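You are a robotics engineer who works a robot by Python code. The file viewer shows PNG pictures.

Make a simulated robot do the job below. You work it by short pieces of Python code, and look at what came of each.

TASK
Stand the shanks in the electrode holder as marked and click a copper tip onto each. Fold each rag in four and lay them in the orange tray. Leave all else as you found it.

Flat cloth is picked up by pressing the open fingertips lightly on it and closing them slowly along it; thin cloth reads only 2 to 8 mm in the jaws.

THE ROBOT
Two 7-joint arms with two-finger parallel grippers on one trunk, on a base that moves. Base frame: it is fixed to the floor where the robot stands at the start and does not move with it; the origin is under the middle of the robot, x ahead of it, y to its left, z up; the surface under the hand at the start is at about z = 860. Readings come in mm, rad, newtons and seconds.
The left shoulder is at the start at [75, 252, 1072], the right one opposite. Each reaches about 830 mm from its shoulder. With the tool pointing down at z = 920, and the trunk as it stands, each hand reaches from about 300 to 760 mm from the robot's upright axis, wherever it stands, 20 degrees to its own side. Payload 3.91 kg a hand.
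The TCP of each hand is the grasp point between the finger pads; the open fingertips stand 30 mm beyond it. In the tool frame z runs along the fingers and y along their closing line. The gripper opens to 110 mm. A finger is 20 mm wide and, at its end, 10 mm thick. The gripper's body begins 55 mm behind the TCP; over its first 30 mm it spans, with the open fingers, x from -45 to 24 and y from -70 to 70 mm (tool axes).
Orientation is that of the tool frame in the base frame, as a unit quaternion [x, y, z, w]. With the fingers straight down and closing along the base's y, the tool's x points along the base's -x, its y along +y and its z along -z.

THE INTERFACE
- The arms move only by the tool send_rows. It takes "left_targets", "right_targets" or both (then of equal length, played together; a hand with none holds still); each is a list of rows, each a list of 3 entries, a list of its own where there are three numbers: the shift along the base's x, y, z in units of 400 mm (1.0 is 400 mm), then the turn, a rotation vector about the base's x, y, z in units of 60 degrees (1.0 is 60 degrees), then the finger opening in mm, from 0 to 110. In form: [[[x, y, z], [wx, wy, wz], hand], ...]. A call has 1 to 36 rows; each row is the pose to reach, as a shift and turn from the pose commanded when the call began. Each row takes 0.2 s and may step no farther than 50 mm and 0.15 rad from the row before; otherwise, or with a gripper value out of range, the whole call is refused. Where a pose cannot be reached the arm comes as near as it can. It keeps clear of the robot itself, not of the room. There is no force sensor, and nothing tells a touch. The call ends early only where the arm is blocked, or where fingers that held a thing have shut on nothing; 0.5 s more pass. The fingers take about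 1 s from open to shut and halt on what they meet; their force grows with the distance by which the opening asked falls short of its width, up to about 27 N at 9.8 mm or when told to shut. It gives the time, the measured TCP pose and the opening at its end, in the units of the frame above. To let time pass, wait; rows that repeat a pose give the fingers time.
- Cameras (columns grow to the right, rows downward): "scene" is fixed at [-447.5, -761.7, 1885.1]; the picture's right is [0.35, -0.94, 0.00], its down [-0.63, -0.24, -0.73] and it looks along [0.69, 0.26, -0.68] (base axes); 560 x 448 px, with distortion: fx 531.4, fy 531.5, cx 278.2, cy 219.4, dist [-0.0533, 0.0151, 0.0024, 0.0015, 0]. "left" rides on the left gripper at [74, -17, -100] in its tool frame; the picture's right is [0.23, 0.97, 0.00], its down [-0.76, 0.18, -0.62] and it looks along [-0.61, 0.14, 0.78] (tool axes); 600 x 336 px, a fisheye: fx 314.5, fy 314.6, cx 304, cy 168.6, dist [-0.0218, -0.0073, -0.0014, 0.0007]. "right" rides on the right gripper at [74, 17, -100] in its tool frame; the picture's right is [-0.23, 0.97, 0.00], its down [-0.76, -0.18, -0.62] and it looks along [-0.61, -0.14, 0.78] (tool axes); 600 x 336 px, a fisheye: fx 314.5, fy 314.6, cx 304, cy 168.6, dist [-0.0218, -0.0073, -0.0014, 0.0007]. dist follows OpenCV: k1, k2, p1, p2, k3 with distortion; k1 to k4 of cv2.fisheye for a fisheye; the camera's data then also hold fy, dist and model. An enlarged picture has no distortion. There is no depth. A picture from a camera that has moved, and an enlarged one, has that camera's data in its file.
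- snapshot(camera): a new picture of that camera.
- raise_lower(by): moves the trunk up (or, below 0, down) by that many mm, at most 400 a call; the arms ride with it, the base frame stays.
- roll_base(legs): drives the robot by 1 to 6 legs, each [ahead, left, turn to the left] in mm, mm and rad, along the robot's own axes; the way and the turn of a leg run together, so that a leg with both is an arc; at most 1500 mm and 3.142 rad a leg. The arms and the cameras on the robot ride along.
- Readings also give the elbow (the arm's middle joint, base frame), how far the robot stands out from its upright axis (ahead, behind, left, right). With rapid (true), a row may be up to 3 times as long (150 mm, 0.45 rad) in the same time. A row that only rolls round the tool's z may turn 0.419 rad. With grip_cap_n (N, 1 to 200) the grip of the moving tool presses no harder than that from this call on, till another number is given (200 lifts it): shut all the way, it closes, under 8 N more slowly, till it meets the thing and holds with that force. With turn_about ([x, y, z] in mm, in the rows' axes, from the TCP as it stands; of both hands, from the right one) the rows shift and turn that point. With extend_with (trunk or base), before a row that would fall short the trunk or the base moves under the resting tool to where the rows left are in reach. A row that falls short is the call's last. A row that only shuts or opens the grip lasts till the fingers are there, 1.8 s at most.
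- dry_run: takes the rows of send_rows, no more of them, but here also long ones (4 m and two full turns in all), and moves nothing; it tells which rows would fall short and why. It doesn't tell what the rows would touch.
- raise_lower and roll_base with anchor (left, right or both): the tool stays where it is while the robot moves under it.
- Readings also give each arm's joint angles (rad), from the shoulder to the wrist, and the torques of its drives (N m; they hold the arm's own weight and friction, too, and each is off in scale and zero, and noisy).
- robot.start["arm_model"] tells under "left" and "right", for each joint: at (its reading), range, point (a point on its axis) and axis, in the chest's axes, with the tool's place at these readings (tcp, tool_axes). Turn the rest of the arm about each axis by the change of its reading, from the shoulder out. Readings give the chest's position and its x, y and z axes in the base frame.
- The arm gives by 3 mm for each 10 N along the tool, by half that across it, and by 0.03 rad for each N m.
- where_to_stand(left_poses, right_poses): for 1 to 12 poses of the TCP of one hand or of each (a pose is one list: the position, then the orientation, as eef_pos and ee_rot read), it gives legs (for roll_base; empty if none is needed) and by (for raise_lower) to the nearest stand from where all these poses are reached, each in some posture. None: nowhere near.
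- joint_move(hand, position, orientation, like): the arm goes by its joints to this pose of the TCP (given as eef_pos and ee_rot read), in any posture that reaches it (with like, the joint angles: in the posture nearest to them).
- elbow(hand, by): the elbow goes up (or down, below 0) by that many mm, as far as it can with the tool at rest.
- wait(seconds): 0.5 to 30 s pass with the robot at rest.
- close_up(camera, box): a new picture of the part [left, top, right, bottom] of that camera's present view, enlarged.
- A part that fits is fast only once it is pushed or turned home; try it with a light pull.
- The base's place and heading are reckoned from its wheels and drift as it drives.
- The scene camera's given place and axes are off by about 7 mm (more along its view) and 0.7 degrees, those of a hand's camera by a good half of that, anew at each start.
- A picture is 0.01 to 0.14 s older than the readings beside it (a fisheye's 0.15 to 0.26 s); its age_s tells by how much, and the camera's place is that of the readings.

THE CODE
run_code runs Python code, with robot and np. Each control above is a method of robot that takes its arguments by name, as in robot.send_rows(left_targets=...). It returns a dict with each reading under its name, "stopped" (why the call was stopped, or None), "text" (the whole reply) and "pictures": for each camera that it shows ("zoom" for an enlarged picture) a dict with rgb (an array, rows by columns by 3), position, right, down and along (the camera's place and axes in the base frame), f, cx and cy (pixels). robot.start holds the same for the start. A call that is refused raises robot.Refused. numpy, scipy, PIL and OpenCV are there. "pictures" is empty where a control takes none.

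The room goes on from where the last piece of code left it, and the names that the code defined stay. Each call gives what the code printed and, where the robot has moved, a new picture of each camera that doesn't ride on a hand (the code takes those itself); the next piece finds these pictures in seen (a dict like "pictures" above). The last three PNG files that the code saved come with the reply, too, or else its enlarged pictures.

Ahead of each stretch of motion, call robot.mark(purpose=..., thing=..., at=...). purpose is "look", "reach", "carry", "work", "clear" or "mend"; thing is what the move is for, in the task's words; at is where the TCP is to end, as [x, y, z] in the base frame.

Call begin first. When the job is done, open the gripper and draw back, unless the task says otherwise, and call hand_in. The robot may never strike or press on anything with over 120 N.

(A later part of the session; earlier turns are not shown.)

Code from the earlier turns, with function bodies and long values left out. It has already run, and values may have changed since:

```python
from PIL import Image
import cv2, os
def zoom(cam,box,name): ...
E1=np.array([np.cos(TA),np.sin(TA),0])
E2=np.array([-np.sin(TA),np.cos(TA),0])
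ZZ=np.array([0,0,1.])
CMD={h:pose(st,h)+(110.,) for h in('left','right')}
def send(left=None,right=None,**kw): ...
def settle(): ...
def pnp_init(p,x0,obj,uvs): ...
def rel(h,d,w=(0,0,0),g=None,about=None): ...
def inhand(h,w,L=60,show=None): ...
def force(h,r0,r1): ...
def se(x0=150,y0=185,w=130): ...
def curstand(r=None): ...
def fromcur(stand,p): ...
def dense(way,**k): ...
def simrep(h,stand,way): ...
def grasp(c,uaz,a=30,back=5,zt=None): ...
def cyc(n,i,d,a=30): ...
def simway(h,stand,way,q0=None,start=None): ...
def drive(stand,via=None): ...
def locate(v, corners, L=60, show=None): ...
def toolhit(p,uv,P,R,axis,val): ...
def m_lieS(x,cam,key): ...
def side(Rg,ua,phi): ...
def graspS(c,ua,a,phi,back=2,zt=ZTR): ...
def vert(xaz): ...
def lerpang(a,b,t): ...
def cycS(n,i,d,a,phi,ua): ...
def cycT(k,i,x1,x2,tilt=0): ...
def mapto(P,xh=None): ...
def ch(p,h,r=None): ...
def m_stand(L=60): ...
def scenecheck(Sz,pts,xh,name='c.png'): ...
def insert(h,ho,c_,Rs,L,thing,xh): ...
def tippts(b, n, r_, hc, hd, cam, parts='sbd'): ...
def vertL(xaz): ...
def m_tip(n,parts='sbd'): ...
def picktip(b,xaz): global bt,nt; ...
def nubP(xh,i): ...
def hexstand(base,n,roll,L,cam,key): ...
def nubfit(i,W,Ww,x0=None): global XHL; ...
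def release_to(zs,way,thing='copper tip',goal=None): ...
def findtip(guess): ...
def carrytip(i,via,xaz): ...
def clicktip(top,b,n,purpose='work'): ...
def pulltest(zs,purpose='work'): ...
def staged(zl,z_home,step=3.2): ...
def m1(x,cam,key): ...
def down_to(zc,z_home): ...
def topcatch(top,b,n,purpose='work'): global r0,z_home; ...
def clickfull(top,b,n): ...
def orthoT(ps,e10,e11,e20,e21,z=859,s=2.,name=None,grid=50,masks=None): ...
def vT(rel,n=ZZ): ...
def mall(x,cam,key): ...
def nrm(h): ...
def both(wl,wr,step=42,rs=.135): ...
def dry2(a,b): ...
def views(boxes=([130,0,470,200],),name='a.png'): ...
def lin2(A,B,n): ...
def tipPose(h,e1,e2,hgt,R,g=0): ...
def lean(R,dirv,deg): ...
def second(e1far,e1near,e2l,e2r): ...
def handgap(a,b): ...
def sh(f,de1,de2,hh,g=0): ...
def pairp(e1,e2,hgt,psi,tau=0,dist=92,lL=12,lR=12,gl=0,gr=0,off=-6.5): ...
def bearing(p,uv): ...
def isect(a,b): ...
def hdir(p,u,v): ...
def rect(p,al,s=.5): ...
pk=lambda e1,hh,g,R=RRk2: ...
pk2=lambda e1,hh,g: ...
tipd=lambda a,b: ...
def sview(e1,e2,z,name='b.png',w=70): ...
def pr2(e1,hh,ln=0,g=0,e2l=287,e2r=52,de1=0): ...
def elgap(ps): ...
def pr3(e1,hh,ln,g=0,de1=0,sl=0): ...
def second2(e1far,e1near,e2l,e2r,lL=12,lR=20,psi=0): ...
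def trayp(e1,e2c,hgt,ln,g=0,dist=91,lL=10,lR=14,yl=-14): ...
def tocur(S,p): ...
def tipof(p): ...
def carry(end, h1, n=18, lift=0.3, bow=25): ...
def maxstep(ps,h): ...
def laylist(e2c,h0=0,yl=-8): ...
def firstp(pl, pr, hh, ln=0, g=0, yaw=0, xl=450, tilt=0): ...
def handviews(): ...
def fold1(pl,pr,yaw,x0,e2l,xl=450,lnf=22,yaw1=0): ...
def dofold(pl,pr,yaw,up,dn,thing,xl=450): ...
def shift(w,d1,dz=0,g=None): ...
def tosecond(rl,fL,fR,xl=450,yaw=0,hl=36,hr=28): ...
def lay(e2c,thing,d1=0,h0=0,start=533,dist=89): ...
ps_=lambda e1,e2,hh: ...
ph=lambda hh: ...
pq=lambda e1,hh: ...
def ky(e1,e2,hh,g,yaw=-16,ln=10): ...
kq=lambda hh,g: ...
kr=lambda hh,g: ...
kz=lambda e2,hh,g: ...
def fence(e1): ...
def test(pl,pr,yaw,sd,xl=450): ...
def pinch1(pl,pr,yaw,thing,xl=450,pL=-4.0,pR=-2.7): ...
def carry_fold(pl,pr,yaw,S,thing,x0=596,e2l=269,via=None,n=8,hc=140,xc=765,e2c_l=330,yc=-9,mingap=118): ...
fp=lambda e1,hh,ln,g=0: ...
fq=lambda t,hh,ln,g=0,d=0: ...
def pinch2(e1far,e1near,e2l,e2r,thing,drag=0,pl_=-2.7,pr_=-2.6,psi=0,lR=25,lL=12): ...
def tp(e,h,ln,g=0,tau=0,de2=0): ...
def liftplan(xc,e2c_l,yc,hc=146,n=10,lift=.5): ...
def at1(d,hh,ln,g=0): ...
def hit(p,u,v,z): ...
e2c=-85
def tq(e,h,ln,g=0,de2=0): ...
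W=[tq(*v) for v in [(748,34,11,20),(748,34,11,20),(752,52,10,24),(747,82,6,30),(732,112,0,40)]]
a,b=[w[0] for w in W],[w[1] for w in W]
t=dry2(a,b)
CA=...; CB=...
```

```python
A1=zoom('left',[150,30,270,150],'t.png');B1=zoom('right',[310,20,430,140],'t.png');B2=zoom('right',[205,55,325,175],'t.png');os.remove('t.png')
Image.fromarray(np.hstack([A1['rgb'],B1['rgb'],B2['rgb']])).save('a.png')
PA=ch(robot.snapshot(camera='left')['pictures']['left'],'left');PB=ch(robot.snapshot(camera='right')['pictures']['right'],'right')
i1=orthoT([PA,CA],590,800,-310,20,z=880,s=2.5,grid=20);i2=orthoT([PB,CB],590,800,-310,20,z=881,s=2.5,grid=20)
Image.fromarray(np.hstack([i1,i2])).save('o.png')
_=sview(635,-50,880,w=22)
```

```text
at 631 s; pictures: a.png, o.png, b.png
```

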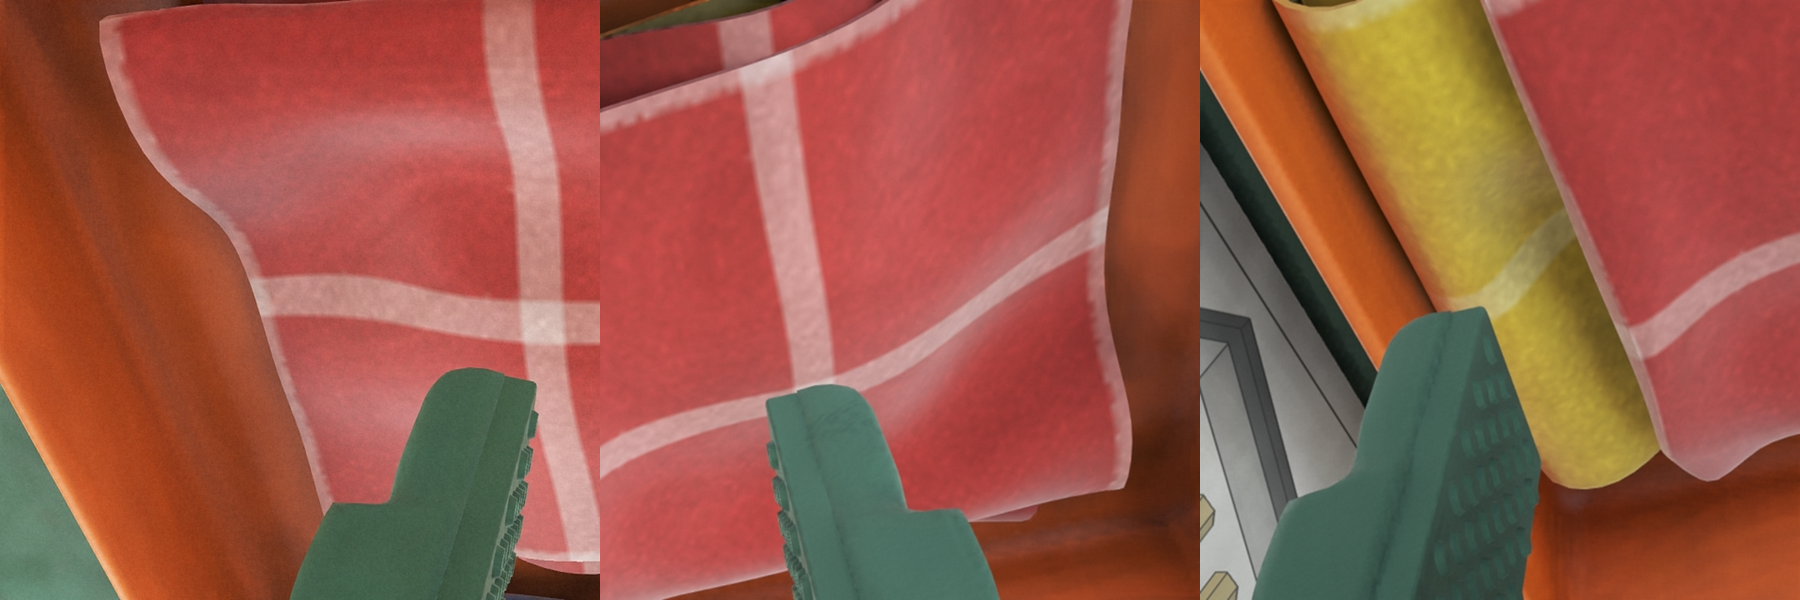

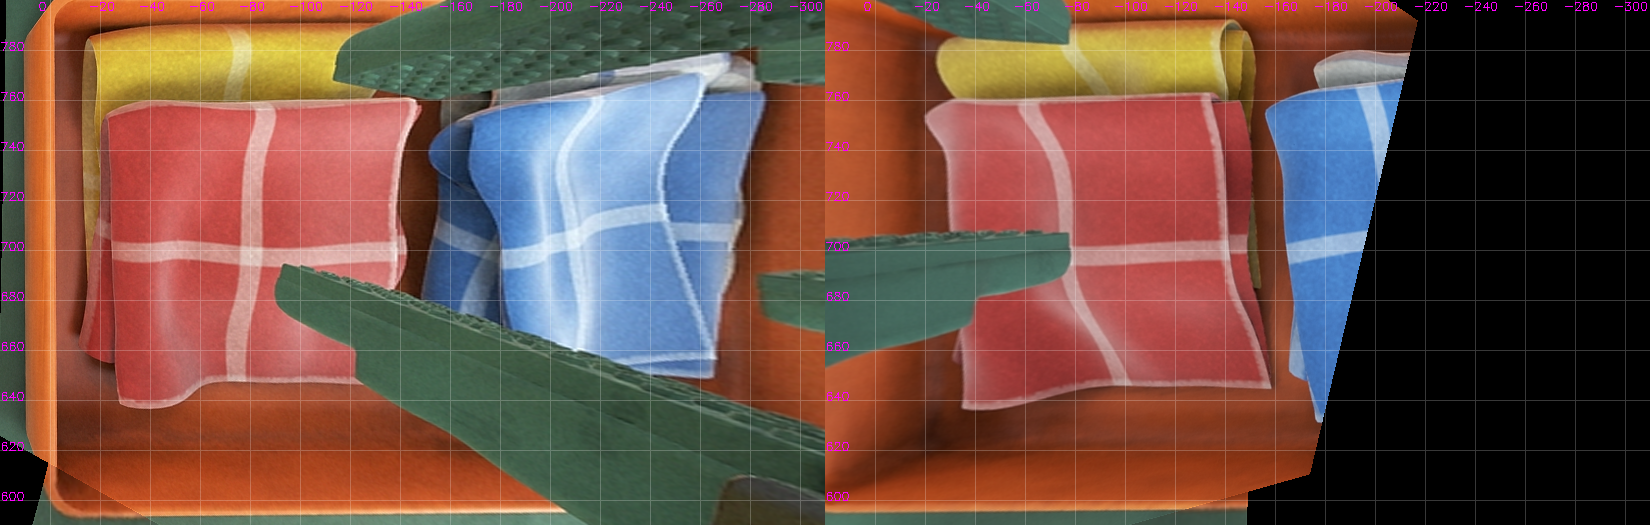

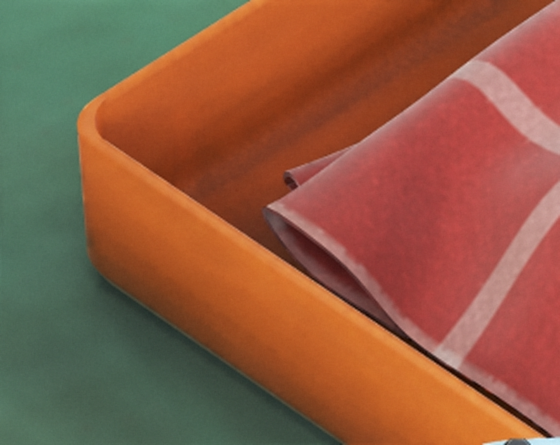

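```python
def mv(p,d1,d2,dz,g): return (p[0]+d1*E1+d2*E2+dz*ZZ,p[1],g)
L0,R0=CMD['left'],CMD['right']
wl=[mv(L0,-45,15,45,55),mv(L0,-125,60,78,70)];wr=[mv(R0,-45,-8,45,55),mv(R0,-135,-35,78,70)]
a,b=both(wl,wr,step=34);t=dry2(a,b);print(len(a),t,min(handgap(a,b)),min(elgap(a)),min(elgap(b)))
ok=True
for h,w in (('left',a),('right',b)):
    o=simway(h,curstand(),w);print(h,o[:,7].max().round(1),o[:,11].min().round(),o[:,12].min().round(),o[:,13].min().round(2),o[-1,8:11].round());ok&=o[:,12].min()>35
if t.startswith('every') and ok:
    robot.mark(purpose='clear',thing='orange tray',at=[float(x) for x in b[-1][0]])
    r=send(left=a,right=b)
    A=robot.snapshot(camera='left')['pictures']['left'];B=robot.snapshot(camera='right')['pictures']['right']
    Image.fromarray(np.hstack([A['rgb'],B['rgb']])).resize((1800,504)).save('a.png')
    _=sview(620,-140,900,w=110)
```

```text
6 every row is in reach 48 187 165
left 0.0 1186.0 108.0 0.26 [ 506.  344. 1248.]
right 0.0 1109.0 205.0 0.22 [ 431. -453. 1131.]
left at [ 568.8 -211.6 1078.2] err [-1.3 -1.   0.6] [ 0.   -0.01  0.  ] open 70.2 q [ 2.71  0.33 -1.75  1.64 -0.97  1.41  2.64] elbow [598.9, 123.8, 1251.0]
right at [ 482.5 -397.9 1079.6] err [ 0.2 -0.4  0.6] [-0. -0. -0.] open 70.2 q [ 2.31  0.79 -1.24  1.8   1.96 -1.78 -0.5 ] elbow [224.9, -583.1, 1134.1]
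{"left joints allow a turn about the tool's z of": [5.76, -0.524], "right joints allow a turn about the tool's z of": [3.665, -2.443]}
at 633 s; pictures: scene, a.png, b.png
```

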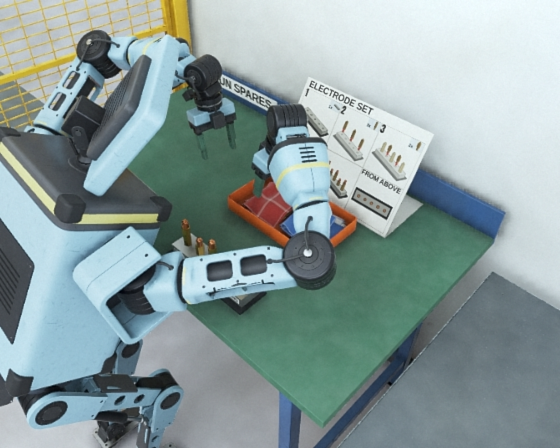

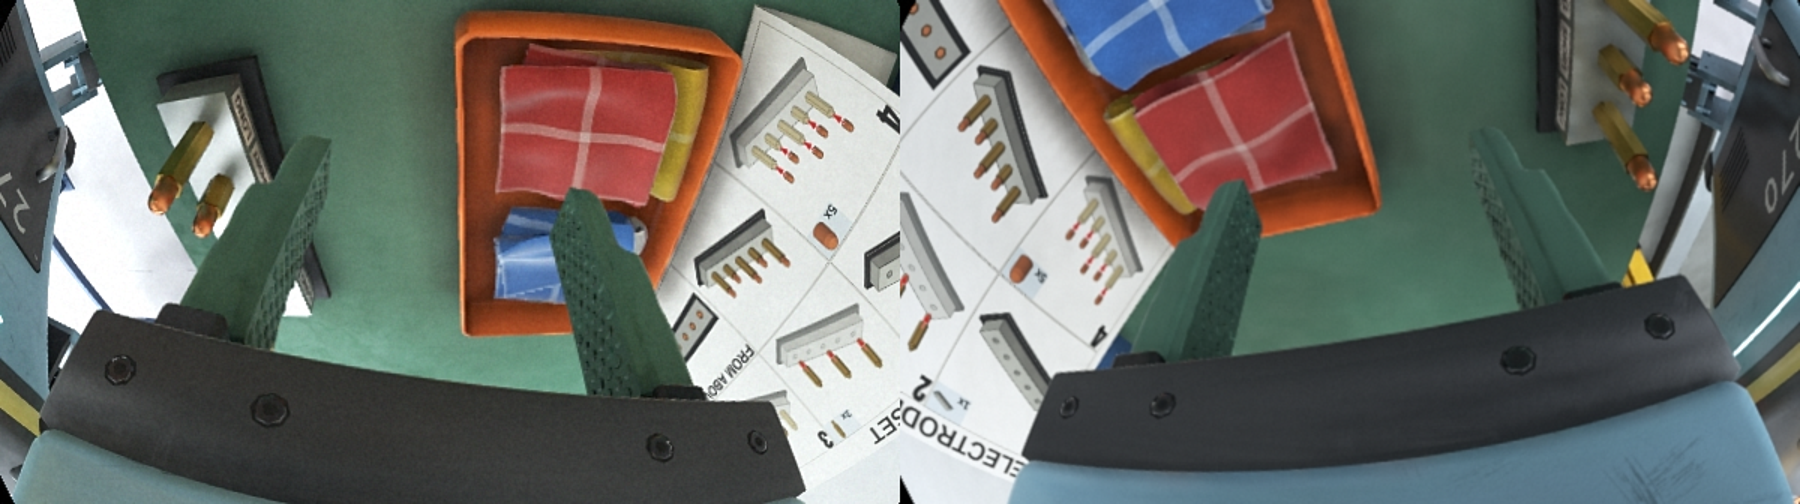

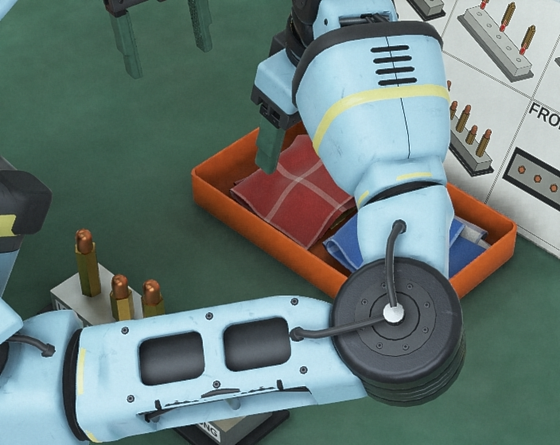

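```python
s0=robot.start['pictures']['scene']['rgb'];s1=robot.snapshot(camera='scene')['pictures']['scene']['rgb']
crop=lambda im: cv2.resize(im[60:330,150:440],None,fx=3,fy=3,interpolation=cv2.INTER_CUBIC)
Image.fromarray(np.hstack([crop(s0),crop(s1)])).save('o.png')
A1=zoom('left',[70,20,250,230],'t.png');B1=zoom('right',[400,0,560,150],'t.png');os.remove('t.png')
h=min(A1['rgb'].shape[0],B1['rgb'].shape[0]);Image.fromarray(np.hstack([A1['rgb'][:h],B1['rgb'][:h]])).save('a.png')
_=sview(420,-170,930,w=55)
```

```text
at 633 s; pictures: o.png, a.png, b.png
```

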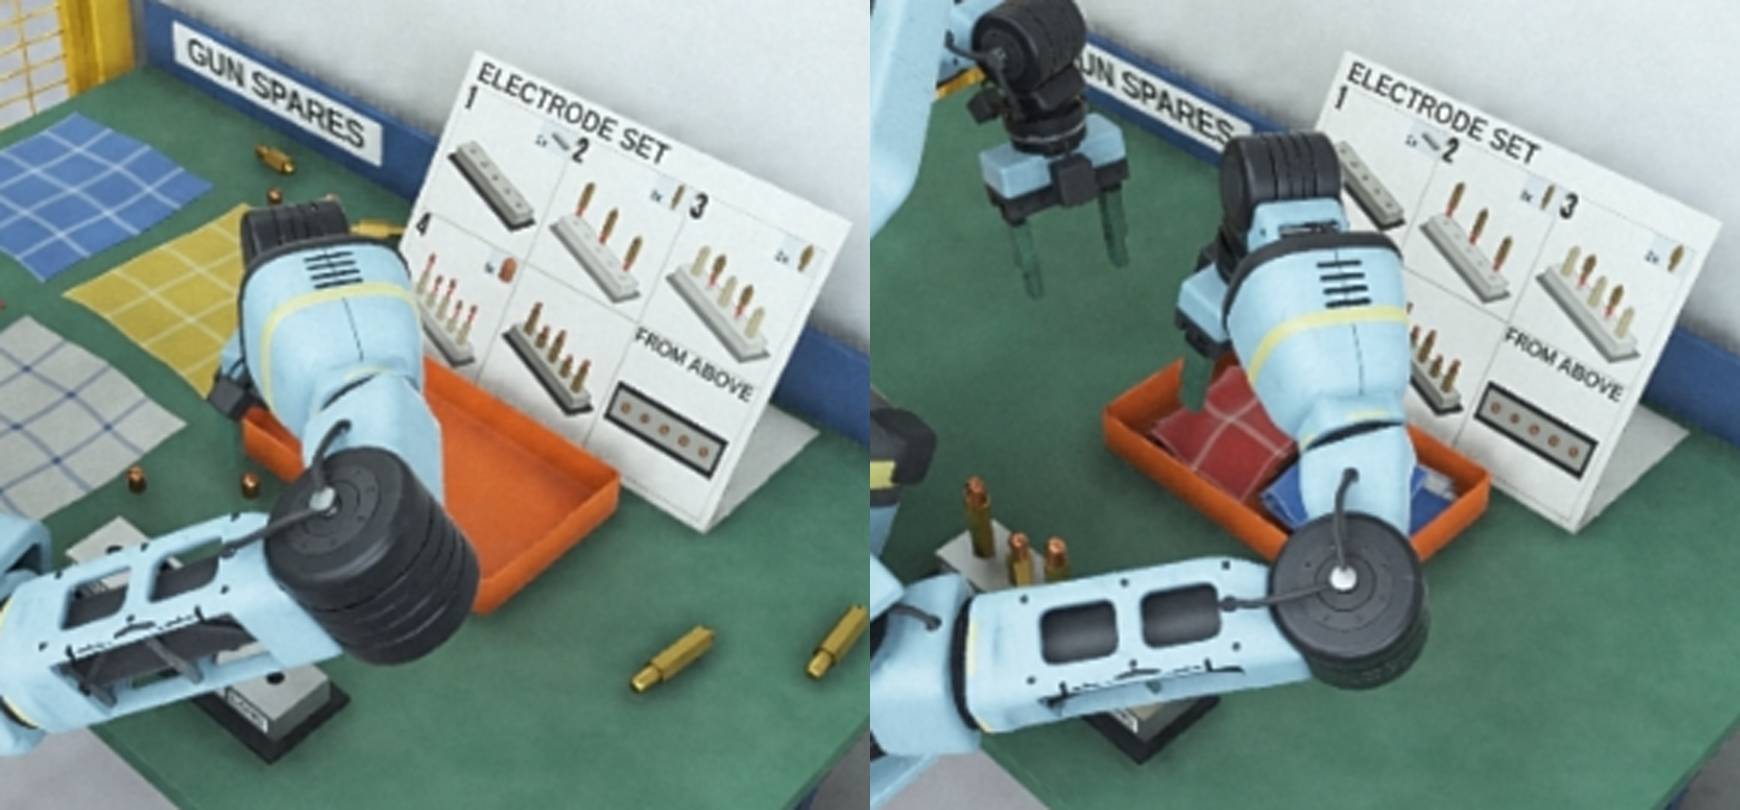

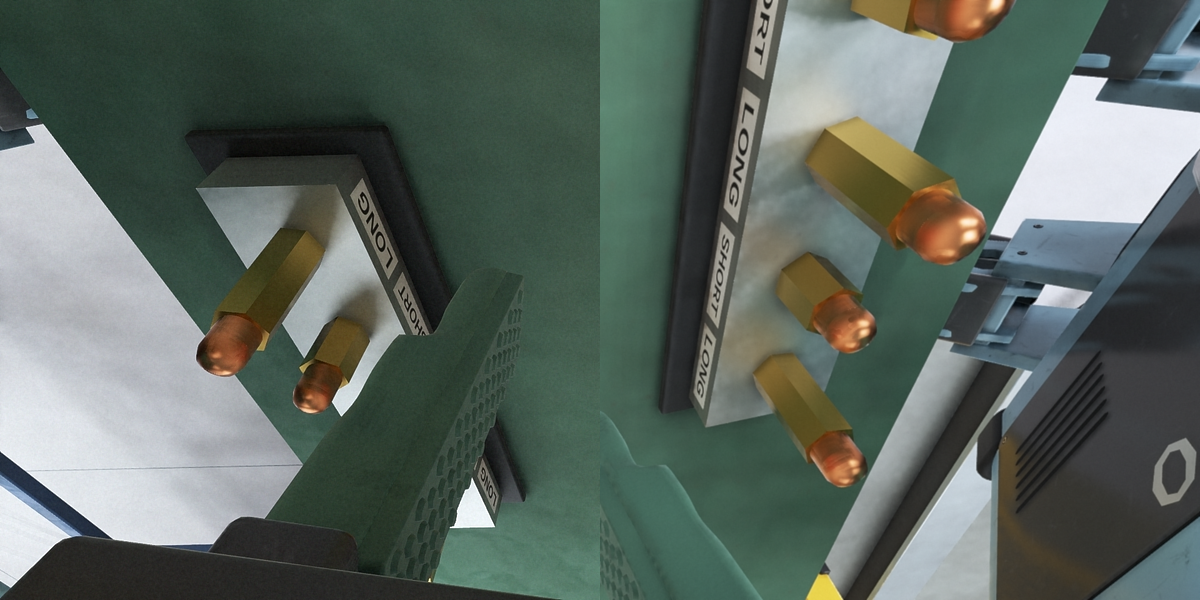

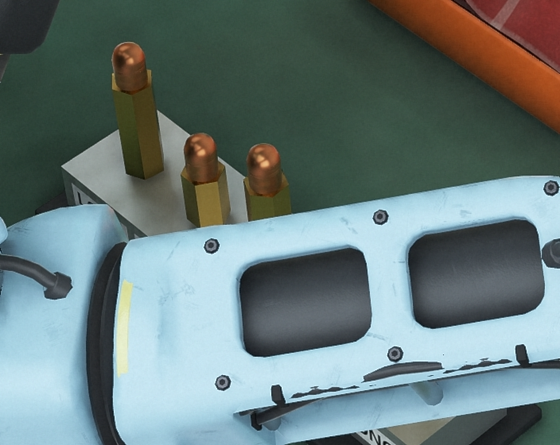

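Request:
hand_in()

```text
Handed in.
```

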